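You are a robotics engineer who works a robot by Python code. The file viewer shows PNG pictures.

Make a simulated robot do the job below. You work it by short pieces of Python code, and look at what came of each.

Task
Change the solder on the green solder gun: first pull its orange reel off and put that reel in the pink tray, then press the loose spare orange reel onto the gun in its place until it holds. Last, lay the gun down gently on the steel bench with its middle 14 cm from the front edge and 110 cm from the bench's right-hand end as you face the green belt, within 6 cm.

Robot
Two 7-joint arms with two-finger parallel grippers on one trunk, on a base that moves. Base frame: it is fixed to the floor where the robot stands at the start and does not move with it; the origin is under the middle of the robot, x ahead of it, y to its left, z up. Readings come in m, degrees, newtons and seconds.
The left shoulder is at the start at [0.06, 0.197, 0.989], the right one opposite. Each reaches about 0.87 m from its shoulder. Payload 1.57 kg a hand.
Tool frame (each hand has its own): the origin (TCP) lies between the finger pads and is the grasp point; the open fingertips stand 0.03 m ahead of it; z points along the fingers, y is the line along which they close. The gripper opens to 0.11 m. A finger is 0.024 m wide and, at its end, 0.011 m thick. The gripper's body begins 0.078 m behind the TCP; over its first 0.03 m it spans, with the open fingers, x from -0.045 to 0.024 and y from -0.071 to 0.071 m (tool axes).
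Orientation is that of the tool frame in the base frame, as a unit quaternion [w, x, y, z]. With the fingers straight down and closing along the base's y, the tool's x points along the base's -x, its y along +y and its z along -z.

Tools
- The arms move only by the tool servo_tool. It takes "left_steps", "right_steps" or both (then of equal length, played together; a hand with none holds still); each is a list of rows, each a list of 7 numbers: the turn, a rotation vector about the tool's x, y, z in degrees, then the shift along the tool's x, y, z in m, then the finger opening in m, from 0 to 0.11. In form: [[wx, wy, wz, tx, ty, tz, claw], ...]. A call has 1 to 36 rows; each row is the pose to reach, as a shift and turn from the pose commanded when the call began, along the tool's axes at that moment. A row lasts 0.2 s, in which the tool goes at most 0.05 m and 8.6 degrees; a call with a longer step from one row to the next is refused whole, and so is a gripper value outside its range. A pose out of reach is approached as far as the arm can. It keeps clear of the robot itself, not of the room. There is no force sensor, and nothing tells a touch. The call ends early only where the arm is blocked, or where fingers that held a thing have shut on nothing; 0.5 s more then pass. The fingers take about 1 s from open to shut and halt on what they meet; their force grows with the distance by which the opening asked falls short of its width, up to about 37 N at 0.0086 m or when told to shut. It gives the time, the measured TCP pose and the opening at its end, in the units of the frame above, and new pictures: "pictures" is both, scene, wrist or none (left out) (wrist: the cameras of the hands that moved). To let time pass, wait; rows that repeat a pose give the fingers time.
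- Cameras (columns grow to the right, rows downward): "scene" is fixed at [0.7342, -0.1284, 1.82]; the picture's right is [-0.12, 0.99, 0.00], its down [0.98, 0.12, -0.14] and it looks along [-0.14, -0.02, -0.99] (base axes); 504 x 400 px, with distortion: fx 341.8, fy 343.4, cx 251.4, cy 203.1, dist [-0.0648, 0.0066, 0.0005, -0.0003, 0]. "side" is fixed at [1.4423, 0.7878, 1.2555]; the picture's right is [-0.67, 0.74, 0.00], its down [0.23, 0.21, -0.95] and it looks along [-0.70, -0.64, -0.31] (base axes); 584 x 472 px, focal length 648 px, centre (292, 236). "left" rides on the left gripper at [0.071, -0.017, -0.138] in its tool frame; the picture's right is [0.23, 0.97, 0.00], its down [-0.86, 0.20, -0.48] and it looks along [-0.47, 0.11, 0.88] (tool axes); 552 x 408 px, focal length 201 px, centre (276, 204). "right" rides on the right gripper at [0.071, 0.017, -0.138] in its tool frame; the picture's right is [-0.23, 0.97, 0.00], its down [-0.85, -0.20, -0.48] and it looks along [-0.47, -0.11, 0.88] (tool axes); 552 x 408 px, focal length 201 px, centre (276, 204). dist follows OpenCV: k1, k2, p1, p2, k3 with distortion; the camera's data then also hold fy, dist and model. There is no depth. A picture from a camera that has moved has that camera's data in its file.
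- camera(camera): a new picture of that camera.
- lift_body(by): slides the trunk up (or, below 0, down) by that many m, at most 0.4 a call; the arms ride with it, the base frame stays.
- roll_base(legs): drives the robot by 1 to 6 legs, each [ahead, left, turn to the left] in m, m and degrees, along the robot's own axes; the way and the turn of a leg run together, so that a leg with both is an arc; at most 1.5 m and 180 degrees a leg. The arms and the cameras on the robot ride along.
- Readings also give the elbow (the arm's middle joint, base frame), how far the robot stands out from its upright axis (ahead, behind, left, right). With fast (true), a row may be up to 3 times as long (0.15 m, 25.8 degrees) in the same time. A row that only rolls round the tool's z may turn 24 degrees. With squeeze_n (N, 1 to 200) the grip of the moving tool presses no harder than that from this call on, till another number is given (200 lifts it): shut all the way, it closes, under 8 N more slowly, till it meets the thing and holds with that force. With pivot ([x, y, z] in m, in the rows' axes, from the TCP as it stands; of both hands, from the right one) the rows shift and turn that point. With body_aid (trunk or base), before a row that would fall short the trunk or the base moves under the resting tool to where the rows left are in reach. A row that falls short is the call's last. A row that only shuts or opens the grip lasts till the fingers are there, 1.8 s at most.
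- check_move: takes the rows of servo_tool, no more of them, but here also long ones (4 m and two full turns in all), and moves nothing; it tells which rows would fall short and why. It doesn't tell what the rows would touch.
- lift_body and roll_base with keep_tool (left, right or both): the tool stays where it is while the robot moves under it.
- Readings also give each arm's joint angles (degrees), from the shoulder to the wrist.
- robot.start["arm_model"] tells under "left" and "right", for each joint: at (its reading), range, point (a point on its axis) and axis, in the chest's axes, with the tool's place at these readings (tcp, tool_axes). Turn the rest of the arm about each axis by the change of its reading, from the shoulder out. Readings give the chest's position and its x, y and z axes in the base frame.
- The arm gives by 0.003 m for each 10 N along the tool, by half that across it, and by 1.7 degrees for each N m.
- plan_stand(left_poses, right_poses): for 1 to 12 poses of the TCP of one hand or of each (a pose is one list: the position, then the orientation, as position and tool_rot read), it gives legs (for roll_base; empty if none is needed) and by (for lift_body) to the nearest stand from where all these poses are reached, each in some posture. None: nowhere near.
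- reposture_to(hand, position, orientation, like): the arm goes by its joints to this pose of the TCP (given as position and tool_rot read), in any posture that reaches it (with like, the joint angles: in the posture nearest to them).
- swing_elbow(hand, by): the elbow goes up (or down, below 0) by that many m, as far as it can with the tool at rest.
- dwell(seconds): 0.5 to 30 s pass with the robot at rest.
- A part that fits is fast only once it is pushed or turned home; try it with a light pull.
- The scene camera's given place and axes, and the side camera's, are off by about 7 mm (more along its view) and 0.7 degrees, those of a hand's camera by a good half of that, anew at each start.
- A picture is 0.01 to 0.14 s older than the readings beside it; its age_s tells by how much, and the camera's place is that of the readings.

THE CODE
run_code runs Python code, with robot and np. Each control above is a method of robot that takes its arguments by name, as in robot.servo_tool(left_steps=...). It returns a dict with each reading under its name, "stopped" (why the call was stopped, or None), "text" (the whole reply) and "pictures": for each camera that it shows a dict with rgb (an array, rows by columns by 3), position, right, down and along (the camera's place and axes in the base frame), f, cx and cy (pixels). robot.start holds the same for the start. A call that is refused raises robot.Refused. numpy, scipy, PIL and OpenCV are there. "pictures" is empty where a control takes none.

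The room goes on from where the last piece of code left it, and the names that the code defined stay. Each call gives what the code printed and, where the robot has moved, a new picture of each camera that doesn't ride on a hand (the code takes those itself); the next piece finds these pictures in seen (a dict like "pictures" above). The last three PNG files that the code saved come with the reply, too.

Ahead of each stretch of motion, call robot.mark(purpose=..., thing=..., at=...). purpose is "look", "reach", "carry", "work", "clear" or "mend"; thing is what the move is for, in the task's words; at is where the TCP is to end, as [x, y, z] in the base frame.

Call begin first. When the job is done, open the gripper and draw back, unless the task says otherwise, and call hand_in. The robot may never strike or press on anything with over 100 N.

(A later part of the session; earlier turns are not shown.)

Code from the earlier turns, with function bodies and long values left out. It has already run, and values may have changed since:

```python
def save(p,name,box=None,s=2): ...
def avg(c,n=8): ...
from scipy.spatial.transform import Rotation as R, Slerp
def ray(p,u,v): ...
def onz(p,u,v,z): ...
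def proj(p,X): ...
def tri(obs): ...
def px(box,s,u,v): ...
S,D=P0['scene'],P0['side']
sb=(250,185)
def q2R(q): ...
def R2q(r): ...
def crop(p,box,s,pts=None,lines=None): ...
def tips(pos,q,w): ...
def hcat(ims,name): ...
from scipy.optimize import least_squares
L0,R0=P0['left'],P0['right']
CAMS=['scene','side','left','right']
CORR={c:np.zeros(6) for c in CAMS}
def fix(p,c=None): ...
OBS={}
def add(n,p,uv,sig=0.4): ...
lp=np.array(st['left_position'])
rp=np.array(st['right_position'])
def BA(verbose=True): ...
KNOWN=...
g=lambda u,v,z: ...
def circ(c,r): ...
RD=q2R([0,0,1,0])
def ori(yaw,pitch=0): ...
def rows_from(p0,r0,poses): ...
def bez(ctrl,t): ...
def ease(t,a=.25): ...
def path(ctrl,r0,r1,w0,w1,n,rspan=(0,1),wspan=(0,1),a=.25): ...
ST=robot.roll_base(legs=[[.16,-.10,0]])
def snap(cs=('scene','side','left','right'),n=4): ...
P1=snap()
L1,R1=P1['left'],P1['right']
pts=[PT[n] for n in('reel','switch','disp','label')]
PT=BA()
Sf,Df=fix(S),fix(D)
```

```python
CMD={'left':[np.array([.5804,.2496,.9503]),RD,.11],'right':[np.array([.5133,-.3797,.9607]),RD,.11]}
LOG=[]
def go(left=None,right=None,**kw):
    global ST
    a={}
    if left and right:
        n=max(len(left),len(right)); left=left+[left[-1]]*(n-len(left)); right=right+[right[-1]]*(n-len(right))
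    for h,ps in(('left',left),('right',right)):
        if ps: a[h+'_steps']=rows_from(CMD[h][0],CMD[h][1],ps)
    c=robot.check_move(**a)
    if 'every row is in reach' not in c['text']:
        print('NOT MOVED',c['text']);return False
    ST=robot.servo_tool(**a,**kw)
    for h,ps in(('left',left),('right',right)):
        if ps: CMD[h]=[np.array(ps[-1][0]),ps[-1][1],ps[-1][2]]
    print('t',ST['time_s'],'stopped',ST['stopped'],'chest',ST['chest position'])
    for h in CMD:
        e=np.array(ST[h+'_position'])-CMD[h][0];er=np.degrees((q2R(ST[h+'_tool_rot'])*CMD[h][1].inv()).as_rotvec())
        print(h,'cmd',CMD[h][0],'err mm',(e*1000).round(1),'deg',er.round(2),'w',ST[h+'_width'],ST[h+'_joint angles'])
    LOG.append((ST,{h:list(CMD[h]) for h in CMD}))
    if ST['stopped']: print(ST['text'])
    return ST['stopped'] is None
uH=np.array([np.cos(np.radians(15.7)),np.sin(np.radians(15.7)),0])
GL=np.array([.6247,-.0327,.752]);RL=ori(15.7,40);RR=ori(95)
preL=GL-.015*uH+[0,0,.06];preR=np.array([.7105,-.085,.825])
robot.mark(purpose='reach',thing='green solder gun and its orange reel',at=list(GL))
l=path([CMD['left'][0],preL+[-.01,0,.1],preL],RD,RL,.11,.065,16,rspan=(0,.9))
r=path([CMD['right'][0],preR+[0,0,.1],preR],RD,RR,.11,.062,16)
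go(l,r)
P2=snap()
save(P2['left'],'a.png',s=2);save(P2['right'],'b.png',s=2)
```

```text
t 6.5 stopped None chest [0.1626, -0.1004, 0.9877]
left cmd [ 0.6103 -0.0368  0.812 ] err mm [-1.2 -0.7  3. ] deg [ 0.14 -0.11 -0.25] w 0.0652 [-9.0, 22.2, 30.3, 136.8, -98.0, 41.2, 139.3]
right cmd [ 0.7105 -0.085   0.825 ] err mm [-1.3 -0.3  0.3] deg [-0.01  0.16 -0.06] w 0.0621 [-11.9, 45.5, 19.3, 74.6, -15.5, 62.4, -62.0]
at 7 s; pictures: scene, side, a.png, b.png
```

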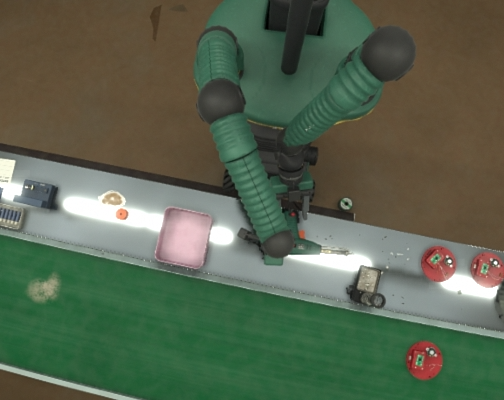

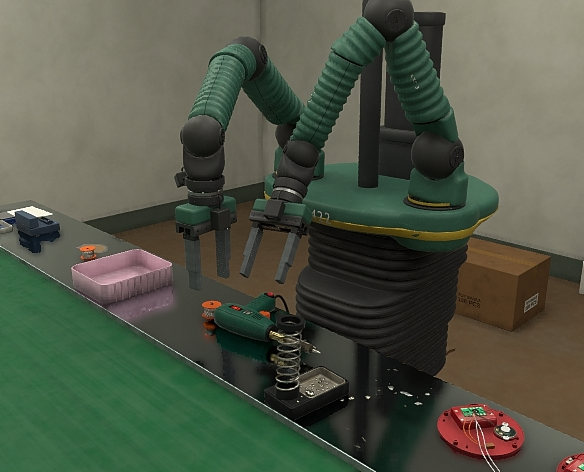

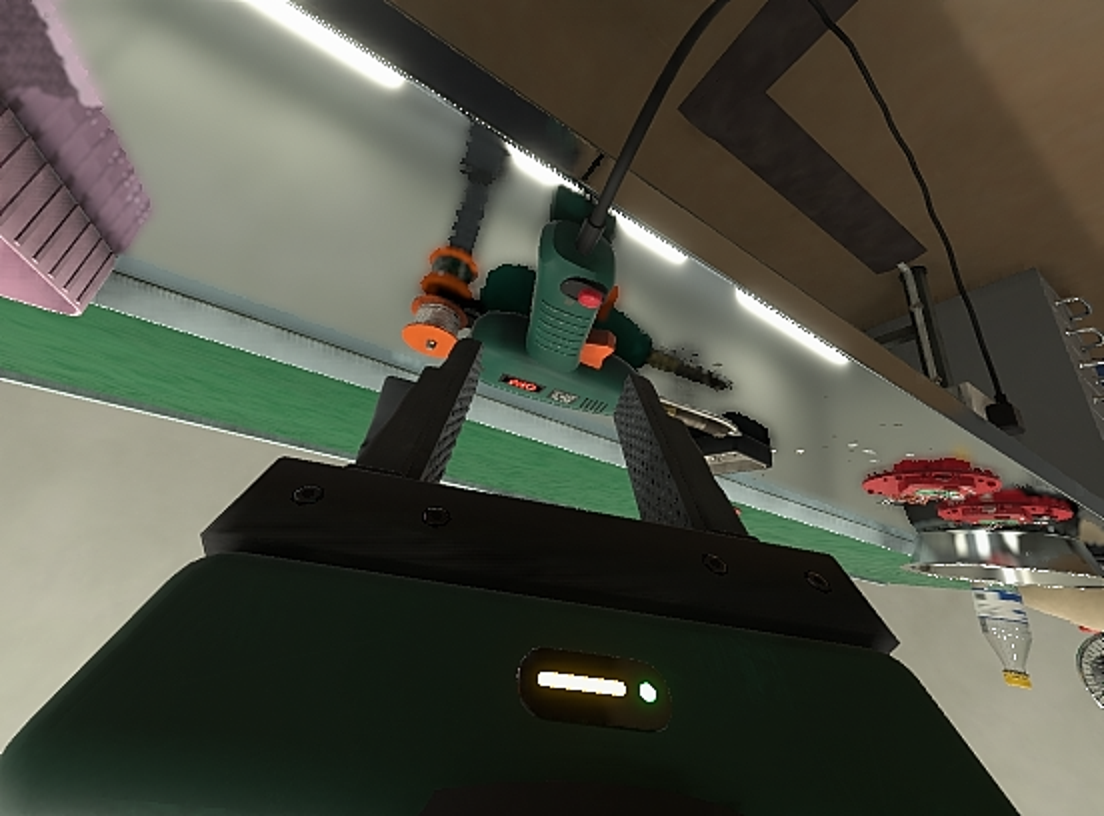

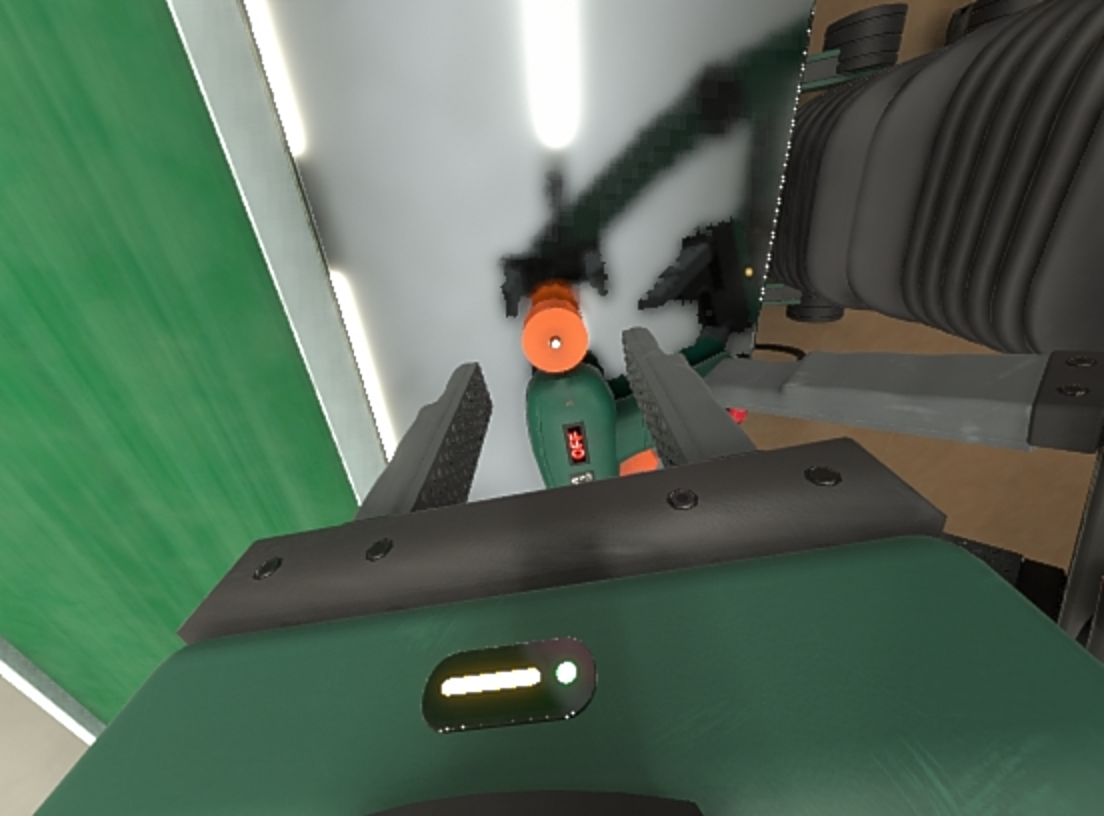

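```python
L2,R2=P2['left'],P2['right']
def finger(pos,r,w,back=.03):
    L=[]
    for sg in(-1,1):
        L.append([np.array(pos)+r.apply([x,sg*(w/2+y),0.03]) for x,y in[(-.012,0),(.012,0),(.012,.011),(-.012,.011),(-.012,0)]])
        L.append([np.array(pos)+r.apply([x,sg*(w/2),z]) for x,z in[(-.012,.03),(-.012,.03-back),(.012,.03-back),(.012,.03)]])
    return L
pts=[PT[n] for n in('reel','switch','disp','label','screw1','screw2','screw3')]
crop(fix(L2),(190,90,340,220),8,pts=pts,lines=finger(GL,RL,.034)+[circ(PT['reel'],.0195)]).save('a.png')
crop(fix(R2),(230,125,390,255),8,pts=pts,lines=[circ(PT['reel'],.0195)]+finger(preR,RR,.062)+finger(preL,RL,.065)).save('b.png')
crop(fix(P2['side']),(175,240,315,345),8,pts=pts,lines=finger(preR,RR,.062)+finger(preL,RL,.065)).save('c.png')
for h,ps in(('left',[(L0,lp,RD),(L1,[.5805,.2498,.9494],RD),(L2,preL,RL)]),('right',[(R0,rp,RD),(R1,[.5133,-.3808,.9601],RD),(R2,preR,RR)])):
    for p,t,r in ps: print(h,r.inv().apply(p['position']-t),r.inv().apply(p['right']),r.inv().apply(p['along']))
```

```text
left [ 0.0721 -0.0159 -0.1364] [ 0.2259  0.9741 -0.0011] [-0.4653  0.1089  0.8785]
left [ 0.0713 -0.0174 -0.1397] [0.2268 0.9739 0.0002] [-0.4663  0.1083  0.878 ]
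left [ 0.0723 -0.0152 -0.1402] [0.2207 0.9753 0.0002] [-0.4679  0.1056  0.8773]
right [ 0.0711  0.0168 -0.1375] [-0.2279  0.9737  0.0014] [-0.4647 -0.11    0.8786]
right [ 0.071   0.0193 -0.1392] [-0.2296  0.9733  0.0015] [-0.4644 -0.1109  0.8786]
right [ 0.0702  0.0163 -0.1387] [-0.2287  0.9735  0.0012] [-0.4647 -0.1102  0.8787]
at 7 s; pictures: a.png, b.png, c.png
```

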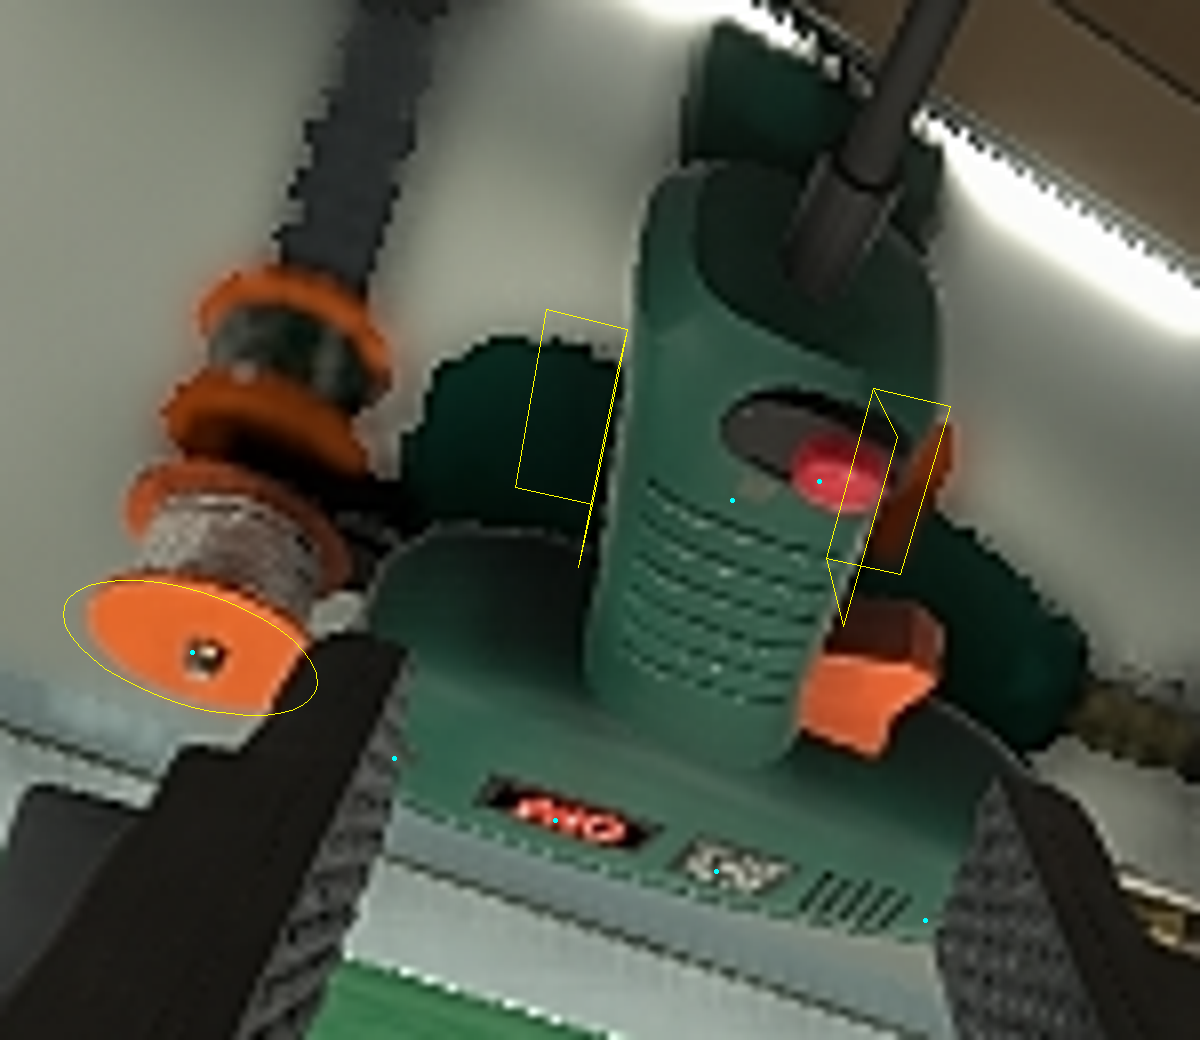

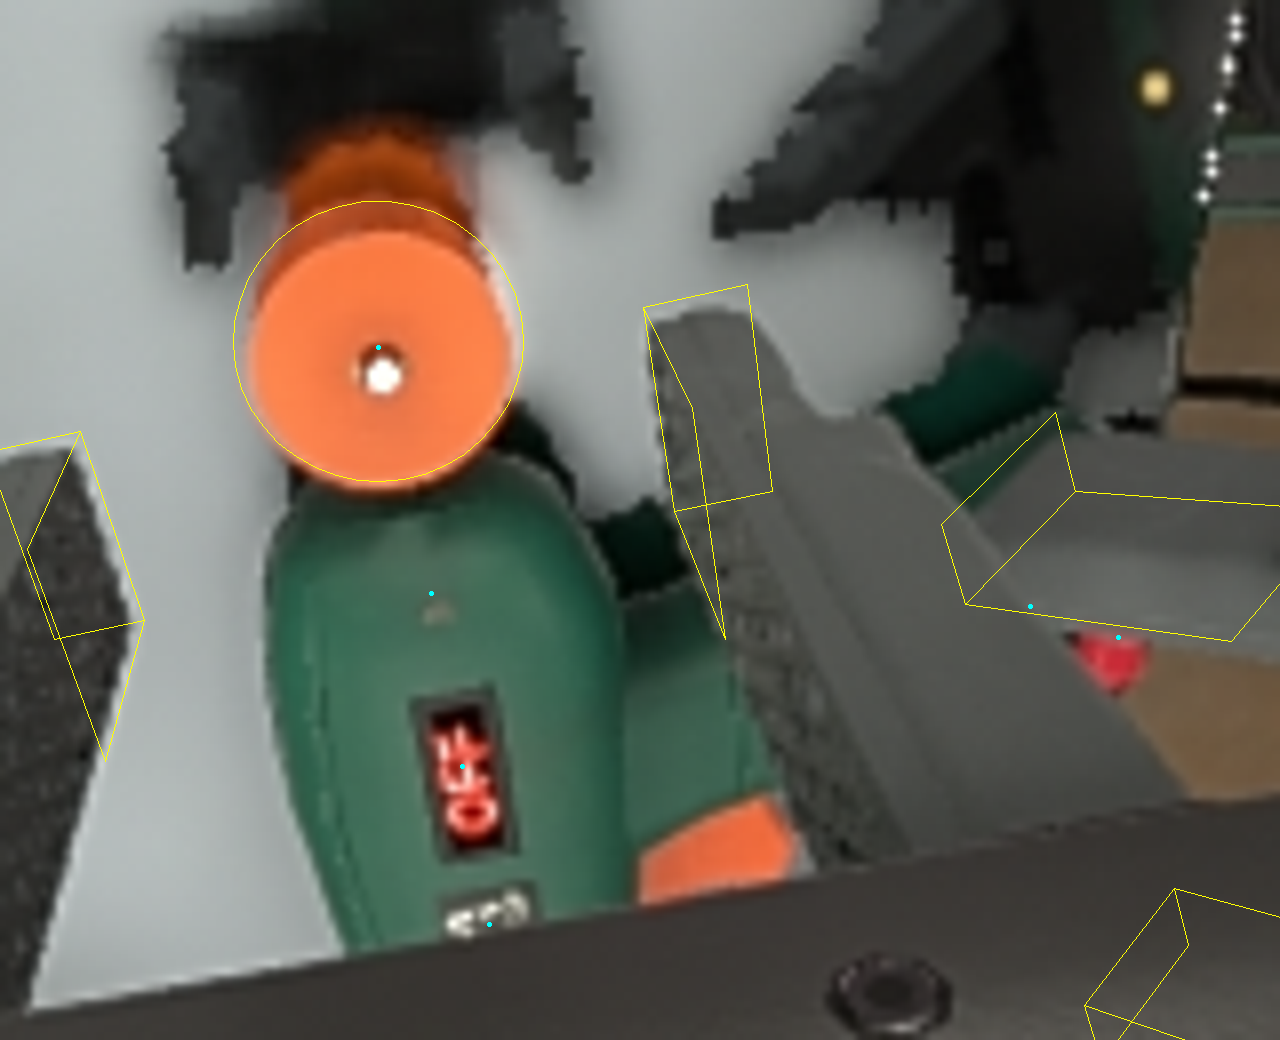

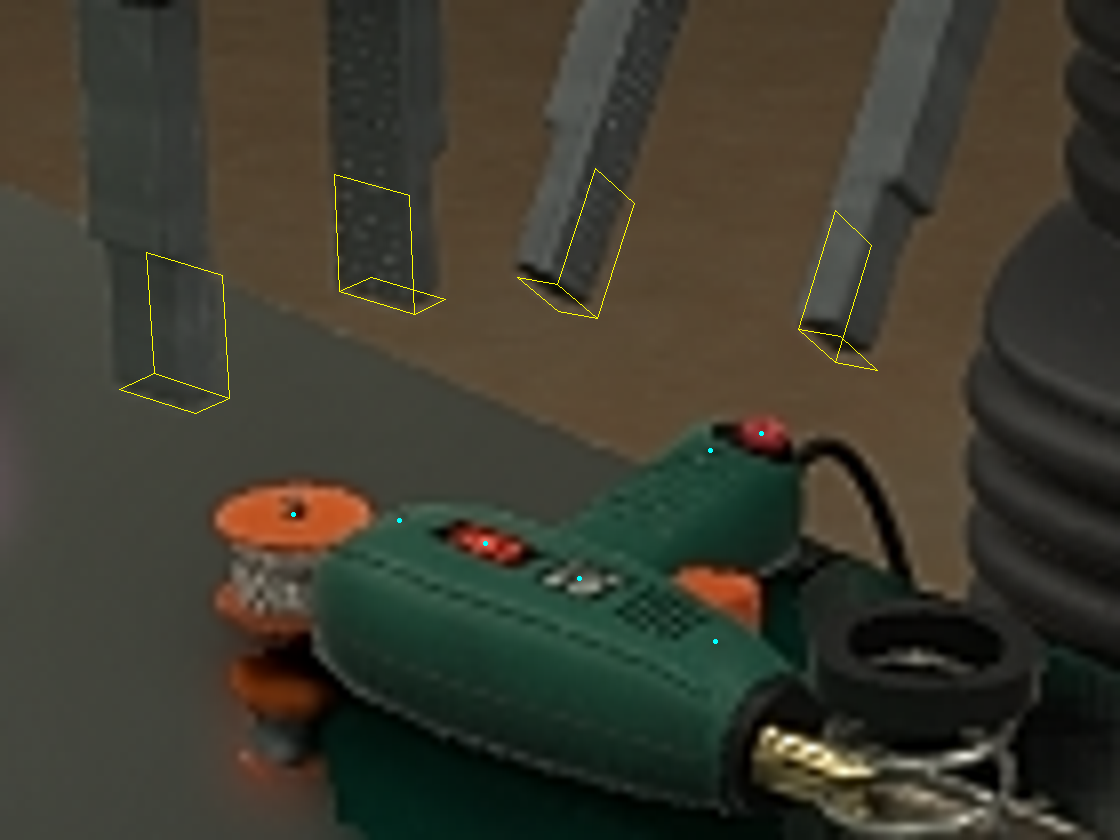

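```python
def mount(h):
    sg=1 if h=='right' else -1
    r=np.array([-.2275*sg,.9738,0]);a=np.array([-.465,-.1087*sg,.8785]);a/=np.linalg.norm(a);r-=a*(r@a);r/=np.linalg.norm(r)
    return np.array([.071,.017*sg,-.138]),r,np.cross(a,r),a
def setpose(p,t,r):
    o,a,b,c=mount(p['name']);p['position']=np.array(t)+r.apply(o);p['right']=r.apply(a);p['down']=r.apply(b);p['along']=r.apply(c);p['t']=np.array(t);p['r']=r
    return p
def toolcam(p): return setpose(dict(p),np.zeros(3),R.identity())
for p,t,r,i in [(L0,lp+[-.0005,.0005,-.001],RD,'L0'),(L1,[.5804,.2496,.9503],RD,'L1'),(L2,preL+[-.001,0,.0012],RL,'L2'),(R0,rp,RD,'R0'),(R1,[.5133,-.3797,.9607],RD,'R1'),(R2,preR+[-.0003,0,.0003],RR,'R2')]:
    setpose(p,t,r);p['id']=i
TCL,TCR=toolcam(L0),toolcam(R0);TCL.pop('id');TCR.pop('id')
K2=[]
for p,X,uv,s in KNOWN:
    left=X[1]>0; t=lp if left else rp; Xt=RD.inv().apply(X-t)
    if p['name'] in('left','right'): K2.append((TCL if left else TCR,None,Xt,uv,.6))
    else: K2.append((p,L0 if left else R0,Xt,uv,s))
K2+=[(TCR,None,np.array([.012,-.031,.03]),px((230,125),8,70,446),.5),(TCR,None,np.array([-.012,-.031,.03]),px((230,125),8,133,632),.5),(TCR,None,np.array([.012,.031,.03]),px((230,125),8,648,320),.5),
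(TCL,None,np.array([.012,-.0326,.03]),px((190,90),8,410,643),.6),(TCL,None,np.array([.012,.0326,.03]),px((190,90),8,995,778),.8),(TCL,None,np.array([-.012,.0326,.03]),px((190,90),8,932,955),.6),
(D,L2,np.array([0,-.038,.03]),px((175,240),8,555,283),.5),(D,L2,np.array([0,.038,.03]),px((175,240),8,836,336),.5),
(D,R2,np.array([0,-.0365,.03]),px((175,240),8,168,384),.8),(D,R2,np.array([0,.0365,.03]),px((175,240),8,388,287),.8)]
for n,a in [('reel',(203,652)),('switch',(841,474)),('disp',(568,820)),('label',(731,868)),('screw3',(757,490))]: add(n,L2,px((190,90),8,*a))
for n,a in [('reel',(381,366)),('disp',(465,777)),('screw1',(436,608))]: add(n,R2,px((230,125),8,*a))
OFF={}
def fix(p,c=None,off=None):
    c=CORR[p['name']] if c is None else c
    off=OFF if off is None else off
    M=np.stack([p['right'],p['down'],p['along']],1)
    M2=M@R.from_rotvec(c[:3]).as_matrix();pos=p['position']+M@c[3:]
    if p.get('id') in off:
        o=off[p['id']];Q=R.from_rotvec(o[:3]).as_matrix();M2=Q@M2;pos=p['t']+o[3:]+Q@(pos-p['t'])
    q=dict(p); q['right'],q['down'],q['along']=M2.T; q['position']=pos
    return q
def BA(verbose=True):
    names=[n for n in OBS if len(OBS[n])>1]
    ids=sorted({p['id'] for n in names for p,_,_ in OBS[n] if 'id' in p})
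    X0=[tri([(fix(p),*uv) for p,uv,s in OBS[n]])[0] for n in names]
    x0=np.concatenate([CORR[c] for c in CAMS]+X0+[OFF.get(i,np.zeros(6)) for i in ids]);m=24+3*len(names)
    def res(x):
        C={c:x[6*i:6*i+6] for i,c in enumerate(CAMS)}; r=[];O={d:x[m+6*i:m+6*i+6] for i,d in enumerate(ids)};cache={}
        def F(p):
            if id(p) not in cache: cache[id(p)]=fix(p,C[p['name']],O)
            return cache[id(p)]
        for c in CAMS:
            k=1 if c in('scene','side') else .55
            r+=list(C[c][:3]/(np.radians(.5)*k))+list(C[c][3:]/(np.array([.005,.005,.009])*k))
        for d in ids: r+=list(O[d][:3]/np.radians(.12))+list(O[d][3:]/.0007)
        for i,n in enumerate(names):
            for p,uv,s in OBS[n]: r+=list((proj(F(p),x[24+3*i:27+3*i])-uv)/s)
        for p,hp,X,uv,s in K2:
            if hp is not None: o=O[hp['id']];X=hp['t']+o[3:]+R.from_rotvec(o[:3]).apply(hp['r'].apply(X))
            r+=list((proj(F(p),X)-uv)/s)
        return np.array(r)
    o=least_squares(res,x0,loss='soft_l1',f_scale=2,x_scale=.001)
    for i,c in enumerate(CAMS): CORR[c]=o.x[6*i:6*i+6]
    for i,d in enumerate(ids): OFF[d]=o.x[m+6*i:m+6*i+6]
    PT={n:o.x[24+3*i:27+3*i] for i,n in enumerate(names)}
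    if verbose:
        for c in CAMS: print(c,np.degrees(CORR[c][:3]),CORR[c][3:])
        for c in ids: print(c,np.degrees(OFF[c][:3]),OFF[c][3:])
        for n in names: print(n,PT[n],[tuple((proj(fix(p),PT[n])-uv).round(1).tolist()) for p,uv,s in OBS[n]])
        print(o.fun[-2*len(K2):].round(1))
    return PT
PT=BA()
Sf,Df=fix(S),fix(D)
for n,a in dict(hTL=(273,215,.745),hTR=(362,222,.745),hBL=(306,415,.745),hBR=(392,420,.745),trigTL=(390,362,.745),trigTR=(438,360,.745)).items(): print(n,onz(Sf,*px(sb,8,*a[:2]),a[2]))
vH=np.array([-uH[1],uH[0],0])
for a in [(634,290),(610,480),(586,660),(938,350),(890,490),(840,610)]:
    X=onz(fix(L2),*px((190,90),8,*a),.740)-GL;print(a,X@uH,X@vH)
```

```text
scene [-0.4117 -0.4982 -0.5346] [-0.0035  0.0001  0.0051]
side [-0.1646  0.0939  0.313 ] [-0.0013 -0.0005  0.0085]
left [ 0.0656 -0.0536 -0.1055] [ 0.0012 -0.0034  0.0013]
right [ 0.1042  0.1047 -0.3782] [-0.0011  0.0008  0.006 ]
L0 [-0.0196 -0.0069  0.0729] [ 0.0003  0.0003 -0.0001]
L1 [ 0.0142 -0.0058 -0.0206] [-0.0001 -0.0002  0.0002]
L2 [ 0.017   0.0103 -0.0314] [-0.0003 -0.0002 -0.0001]
R0 [ 0.017  -0.0006  0.0519] [ 0.0004 -0.     -0.0003]
R1 [-0.0148  0.0314  0.0104] [-0.0002  0.0002  0.0004]
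R2 [ 0.0007  0.0028 -0.0019] [-0.0001 -0.     -0.0001]
reel [ 0.7098 -0.0831  0.7495] [(0.1, 0.0), (0.1, -0.2), (-0.1, 0.1), (0.1, 0.1), (0.2, 0.2), (0.1, -0.3), (-0.0, -0.1)]
switch [ 0.6094 -0.027   0.7534] [(0.1, 0.1), (-0.0, 0.6), (0.1, 0.1), (-0.4, -0.4), (0.1, 0.3), (0.1, 0.0)]
tip [0.7035 0.178  0.739 ] [(0.1, -0.1), (-0.0, 0.0)]
disp [ 0.7055 -0.0215  0.7592] [(-0.2, 0.1), (0.1, -0.0), (0.0, -0.1), (0.0, -0.0), (0.0, -0.0), (-0.1, -0.1), (-0.0, 0.2)]
ring [0.8257 0.2241 0.8563] [(-0.0, 0.0), (0.0, -0.0)]
label [0.7045 0.0083 0.7591] [(-0.0, 0.1), (0.1, -0.1), (0.1, -0.0), (0.1, 0.0), (-0.3, -0.2), (-0.1, 0.4)]
blob1 [0.7327 0.2944 0.7201] [(-0.0, 0.0), (0.0, -0.0)]
blob2 [0.7523 0.2794 0.7186] [(0.0, -0.0), (-0.0, 0.0)]
spare [ 0.6782 -0.5698  0.7398] [(0.0, -0.0), (-0.0, -0.0)]
floorreel [0.434  0.3127 0.0507] [(-0.1, 0.0), (-0.2, -0.1), (-0.0, -0.0), (0.2, 0.1), (0.0, -0.0)]
paper1 [ 0.5444 -0.984   0.715 ] [(0.2, 0.1), (-0.0, 0.2), (0.2, 0.1), (-0.3, -0.0)]
box1 [ 0.6153 -0.8172  0.7372] [(0.0, 0.0), (-0.0, 0.0)]
screw1 [ 0.7064 -0.0492  0.7567] [(0.1, -0.1), (0.1, 0.3), (0.0, -0.1)]
screw2 [0.7027 0.0497 0.7564] [(-0.0, 0.1), (-0.0, -0.1)]
screw3 [ 0.6209 -0.0323  0.7509] [(-0.0, 0.2), (0.1, -0.3), (-0.1, -0.0)]
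[ 0.5 -0.4  0.3 -0.3  0.2 -0.1 -0.5  0.1  0.1 -0.3 -0.3 -0.2  0.1 -0.4
 -0.3 -0.4  0.2  0.6 -0.6 -0.  -0.8  0.6  0.5  0.   0.2  0.3 -0.8 -0.4
 -0.7 -0.2  0.3  0.3  1.  -0.6  1.2  0.4 -1.7  0.3  1.3 -0.1  0.1 -1.1
 -0.1 -0.5 -0.2  0.2 -0.5 -0.  -0.1 -0.3 -0.2 -0.2]
hTL [ 0.6037 -0.0548  0.745 ]
hTR [ 0.6019 -0.0197  0.745 ]
hBL [ 0.6796 -0.0327  0.745 ]
hBR [0.6771 0.0008 0.745 ]
trigTL [ 0.6549 -0.0025  0.745 ]
trigTR [0.6517 0.016  0.745 ]
(634, 290) -0.01872786604179371 -0.017342944912939147
(610, 480) 0.015784304234443852 -0.015603445283539234
(586, 660) 0.062329889692702596 -0.013455094585375704
(938, 350) -0.02107783652872699 0.017137663023075837
(890, 490) 0.004523298033027592 0.019197775029101284
(840, 610) 0.0330537981970801 0.020272879746591727
at 7 s; pictures: none, as the robot has not moved
```

```python
GL=np.array([.6247,-.0327,.7500])+.002*vH+[.001,0,0];RL2=ori(17.3,40)
robot.mark(purpose='reach',thing='green solder gun (handle)',at=list(GL))
l=path([CMD['left'][0],GL+[0,0,.025],GL],RL,RL2,.065,.05,6)+[(GL,RL2,.038),(GL,RL2,0)]
go(l)
P3=snap()
L3=setpose(P3['left'],CMD['left'][0]+[-.0013,0,.0011],RL2);R3=setpose(P3['right'],R2['t'],RR)
pts=[PT[n] for n in('reel','switch','disp','label','screw1','screw2','screw3')]
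crop(fix(L3),(170,130,360,280),6,pts=pts).save('a.png')
crop(fix(R3),(230,125,390,255),8,pts=pts,lines=[circ(PT['reel'],.0178)]).save('b.png')
crop(fix(P3['side']),(175,240,315,345),8,pts=pts).save('c.png')
```

```text
t 9.2 stopped None chest [0.1648, -0.0996, 0.9887]
left cmd [ 0.6252 -0.0308  0.75  ] err mm [-0.7  1.2  2.2] deg [-0.09  0.37 -0.05] w 0.0382 [-10.0, 35.8, 26.6, 133.4, -111.0, 45.8, 151.1]
right cmd [ 0.7105 -0.085   0.825 ] err mm [-0.8 -0.2  0.1] deg [-0.01  0.16 -0.06] w 0.0621 [-12.0, 45.5, 19.3, 74.6, -15.5, 62.4, -62.0]
at 9 s; pictures: scene, side, a.png, b.png, c.png
```

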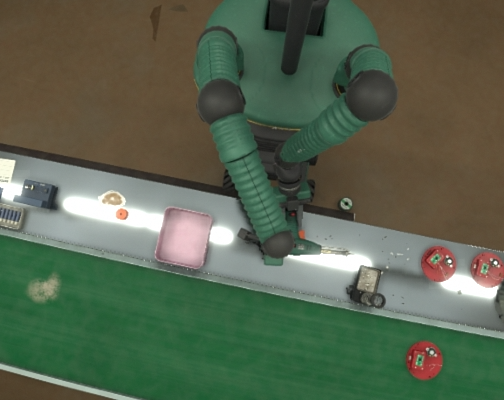

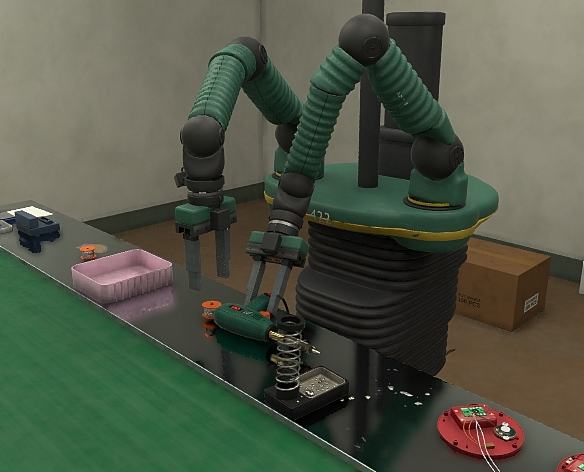

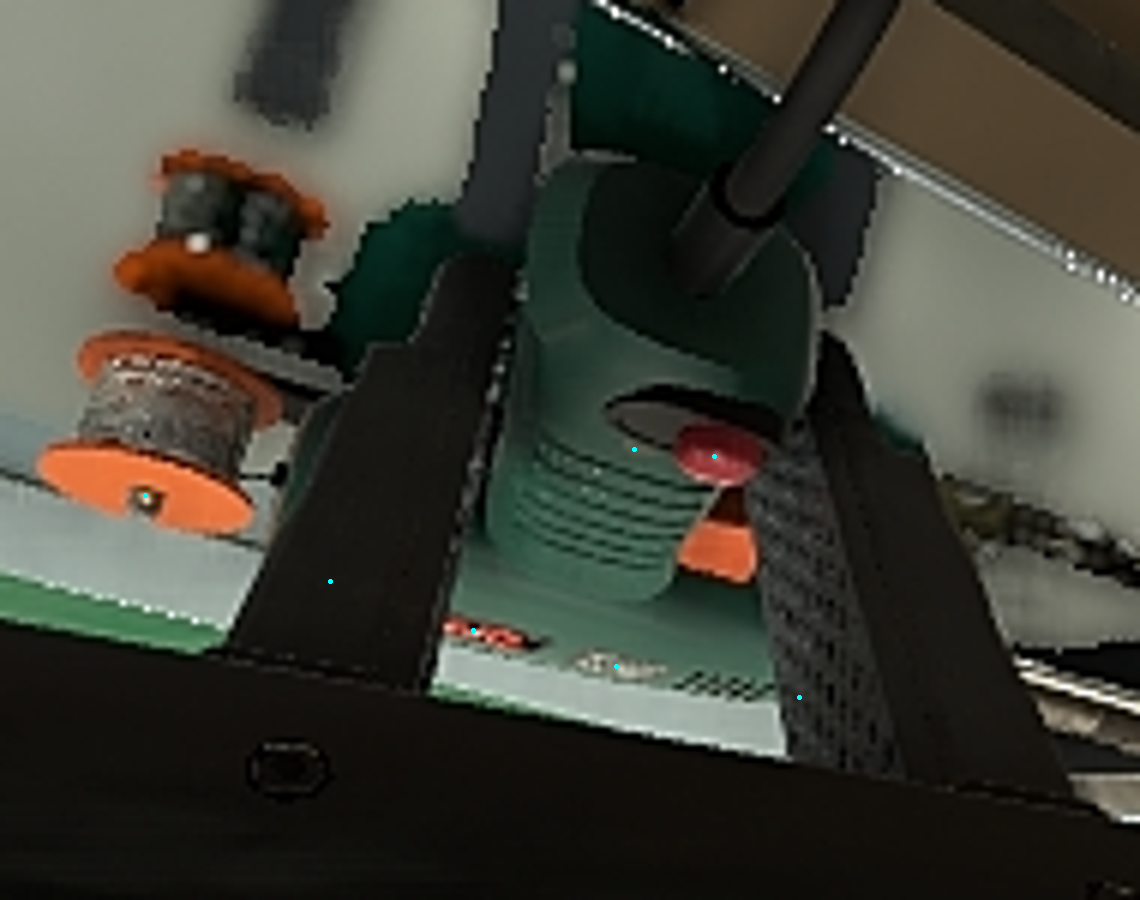

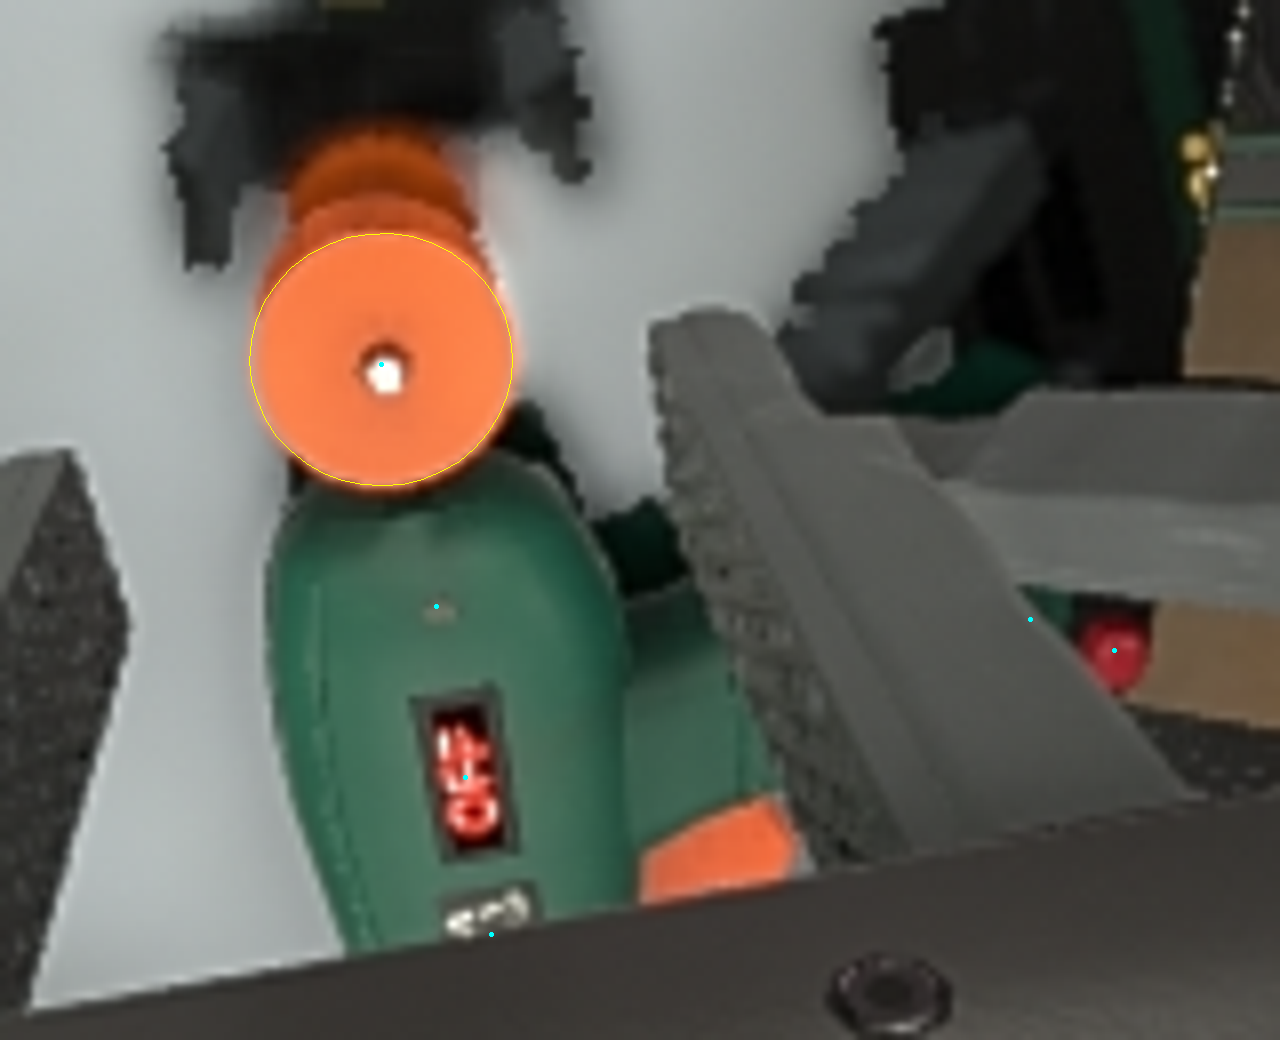

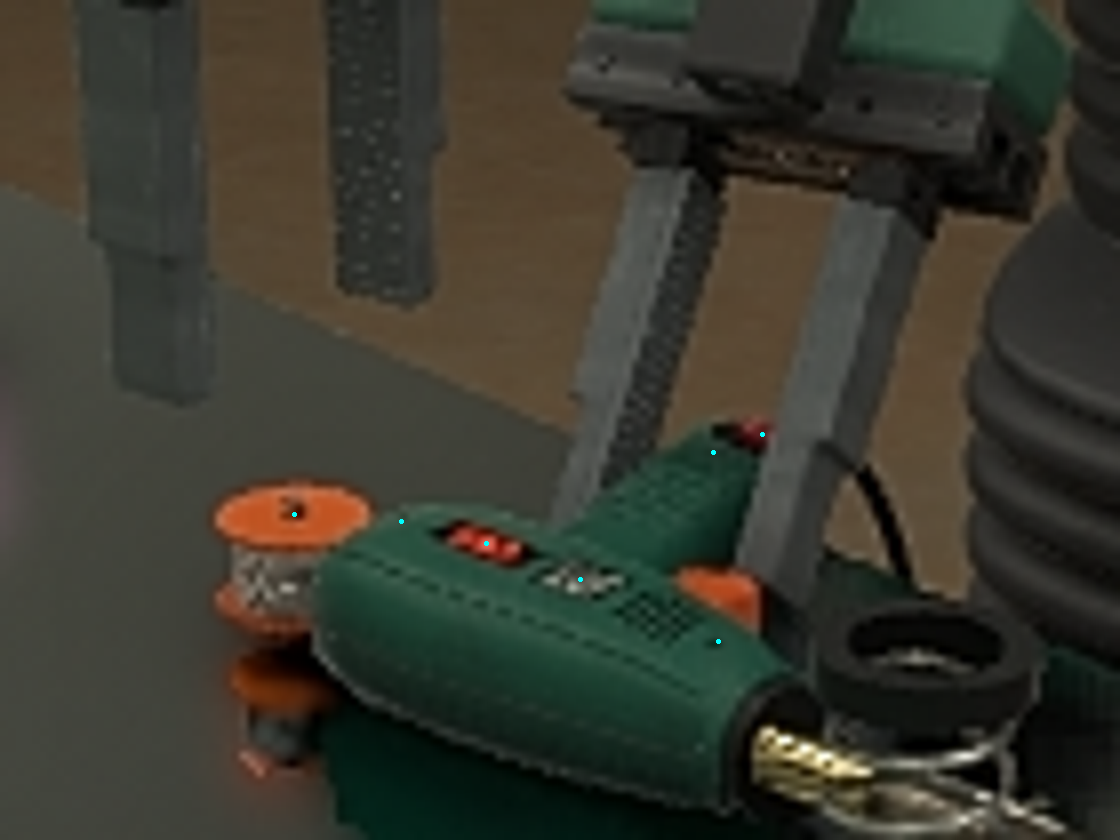

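```python
print(robot.camera(camera='left')['text']);print(ST['text'])
def bright(p,g=.55):
    q=dict(p);q['rgb']=(255*(p['rgb']/255.)**g).astype(np.uint8);return q
crop(bright(fix(L3)),(225,145,335,255),10,lines=finger(L3['t'],RL2,.0382)).save('a.png')
c0=PT['reel']
crop(bright(fix(L3)),(170,150,240,230),14,lines=[circ(c0-[0,0,d],.018) for d in(0,.022)]).save('b.png')
crop(bright(fix(R3)),(300,160,440,250),9).save('c.png')
```

```text
taken
time_s: 9.2
left_position: [0.6245, -0.0296, 0.7522]
left_tool_rot: [0.335, -0.141, 0.93, 0.051]
left_width: 0.0382
left_joint angles: [-10.0, 35.8, 26.6, 133.4, -111.0, 45.8, 151.1]
left_elbow: [0.4239, 0.0463, 1.2242]
right_position: [0.7097, -0.0852, 0.8251]
right_tool_rot: [0.001, 0.737, -0.676, -0.001]
right_width: 0.0621
right_joint angles: [-12.0, 45.5, 19.3, 74.6, -15.5, 62.4, -62.0]
right_elbow: [0.4595, -0.2347, 1.1822]
left joints allow a turn about the tool's z of: [140.0, -70.0]
trunk travel left (down, up): [-0.484, 0.506]
robot x, y, heading: [0.1594, -0.1007, -0.4]
stands out: [0.606, 0.313, 0.288, 0.286]
chest position: [0.1648, -0.0996, 0.9887]
chest axes: [[1.0, -0.0012, -0.0026], [0.0012, 1.0, -0.0002], [0.0026, 0.0002, 1.0]]
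at 9 s; pictures: a.png, b.png, c.png
```

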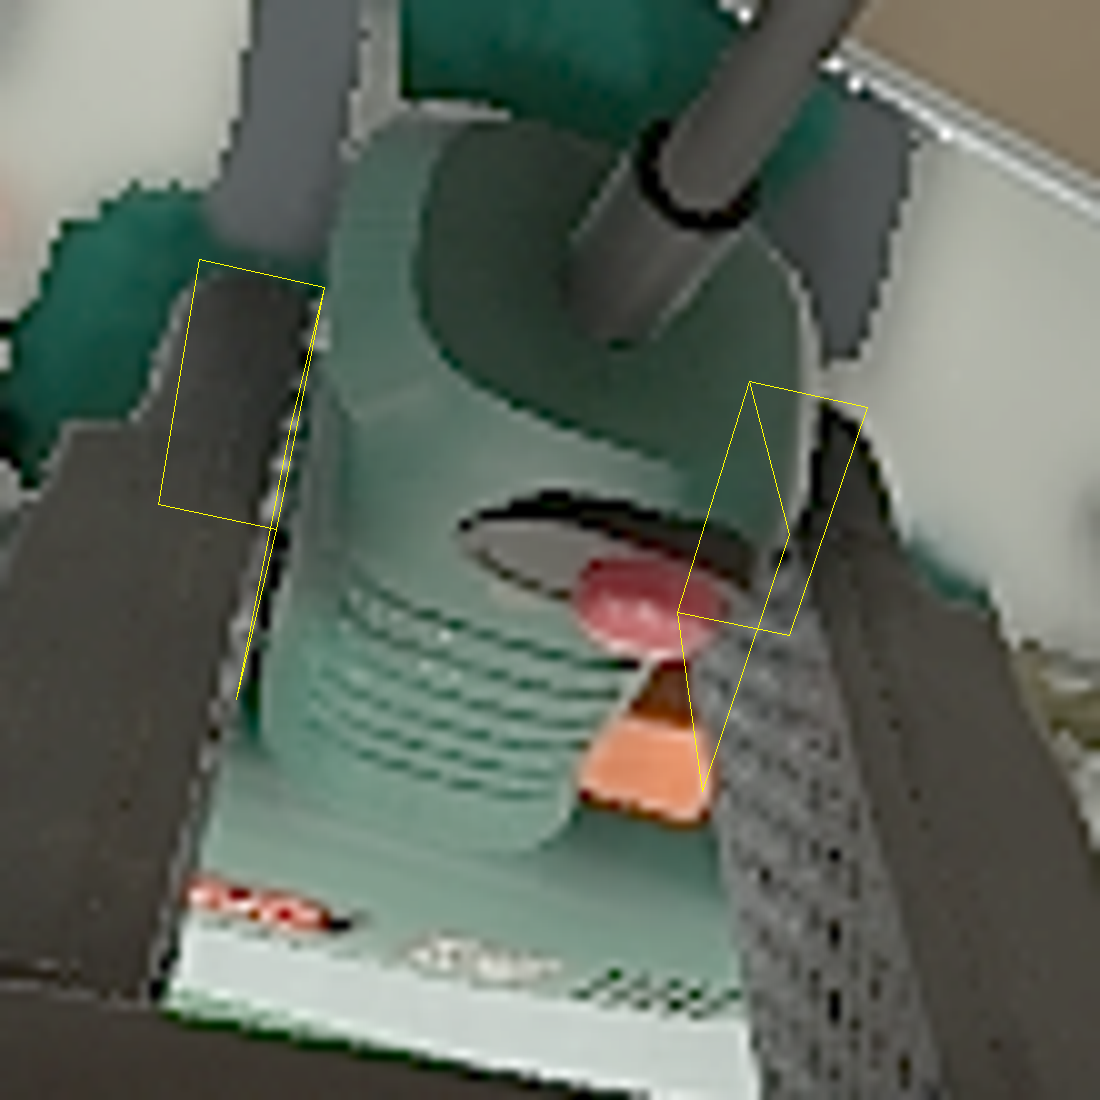

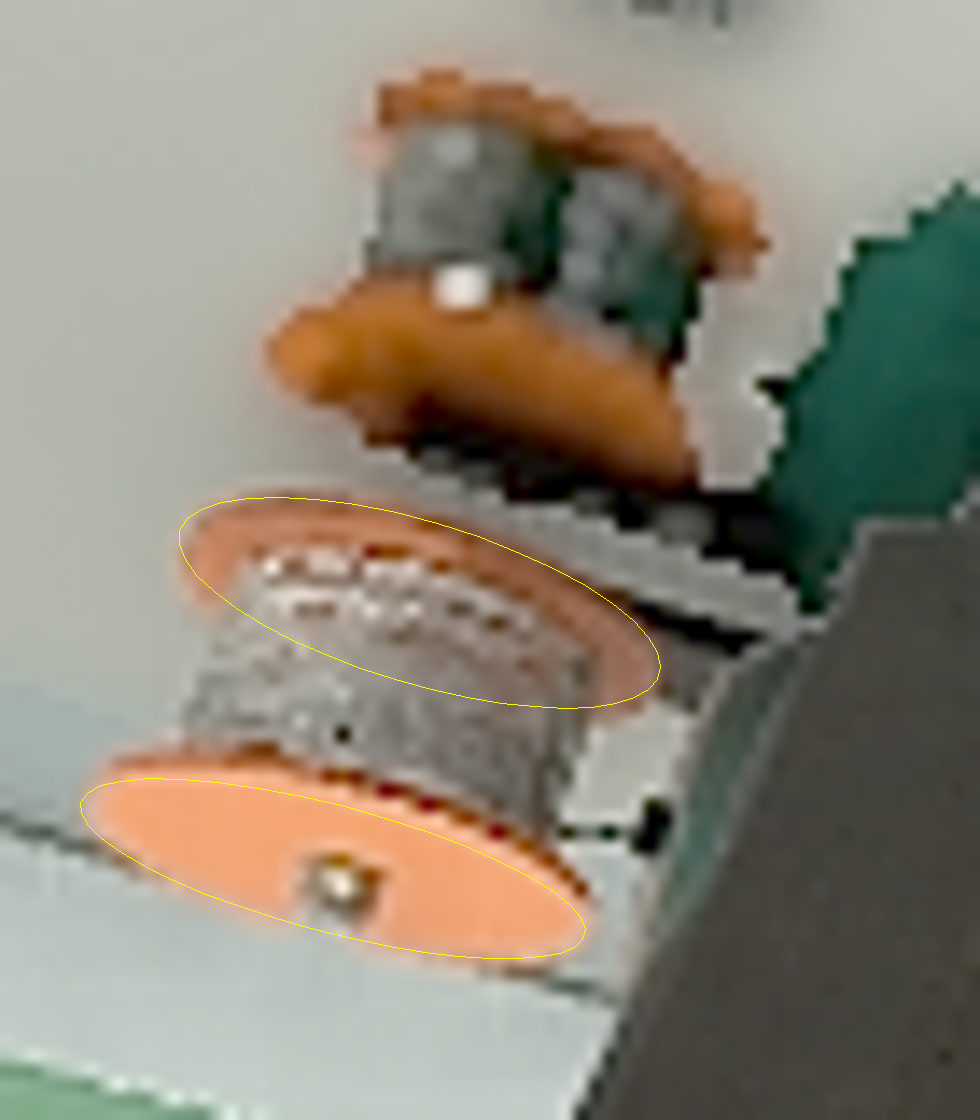

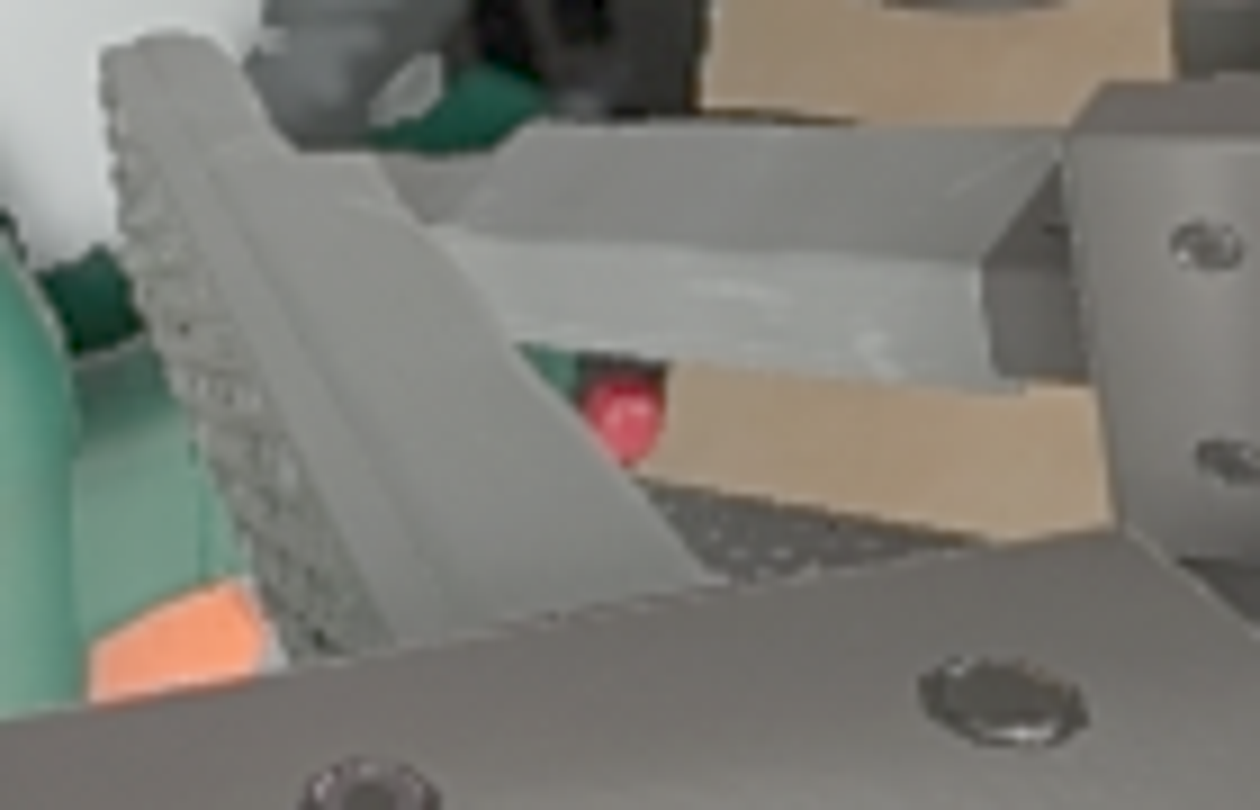

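```python
GR=np.array([.7099,-.0831,.7553])
robot.mark(purpose='reach',thing="gun's orange reel",at=list(GR))
r=path([CMD['right'][0],GR+[0,0,.04],GR],RR,RR,.062,.05,6)+[(GR,RR,.04),(GR,RR,0)]
go(right=r)
dL=np.array([-.0012,.0002,.0013]);dR=np.array([-.0004,0,.0002])
def snap2(n=4):
    P=snap(n=n);setpose(P['left'],CMD['left'][0]+dL,CMD['left'][1]);setpose(P['right'],CMD['right'][0]+dR,CMD['right'][1]);return P
P4=snap2()
crop(bright(fix(P4['left'])),(150,150,260,250),10,lines=[circ(c0-[0,0,d],.018) for d in(0,.022)]).save('a.png')
crop(fix(P4['right']),(220,150,350,260),9,lines=[circ(c0,.018)]).save('b.png')
crop(fix(P4['side']),(175,240,315,345),8,pts=pts).save('c.png')
```

```text
t 11.7 stopped None chest [0.1648, -0.0996, 0.9887]
left cmd [ 0.6252 -0.0308  0.75  ] err mm [-0.8  1.2  2. ] deg [-0.04  0.27 -0.16] w 0.0382 [-10.1, 35.9, 26.6, 133.4, -111.3, 46.1, 151.4]
right cmd [ 0.7099 -0.0831  0.7553] err mm [-1.4 -0.6  0.5] deg [-0.08 -0.08 -0.22] w 0.0355 [-13.0, 51.7, 17.6, 76.8, -17.4, 53.9, -60.4]
at 12 s; pictures: scene, side, a.png, b.png, c.png
```

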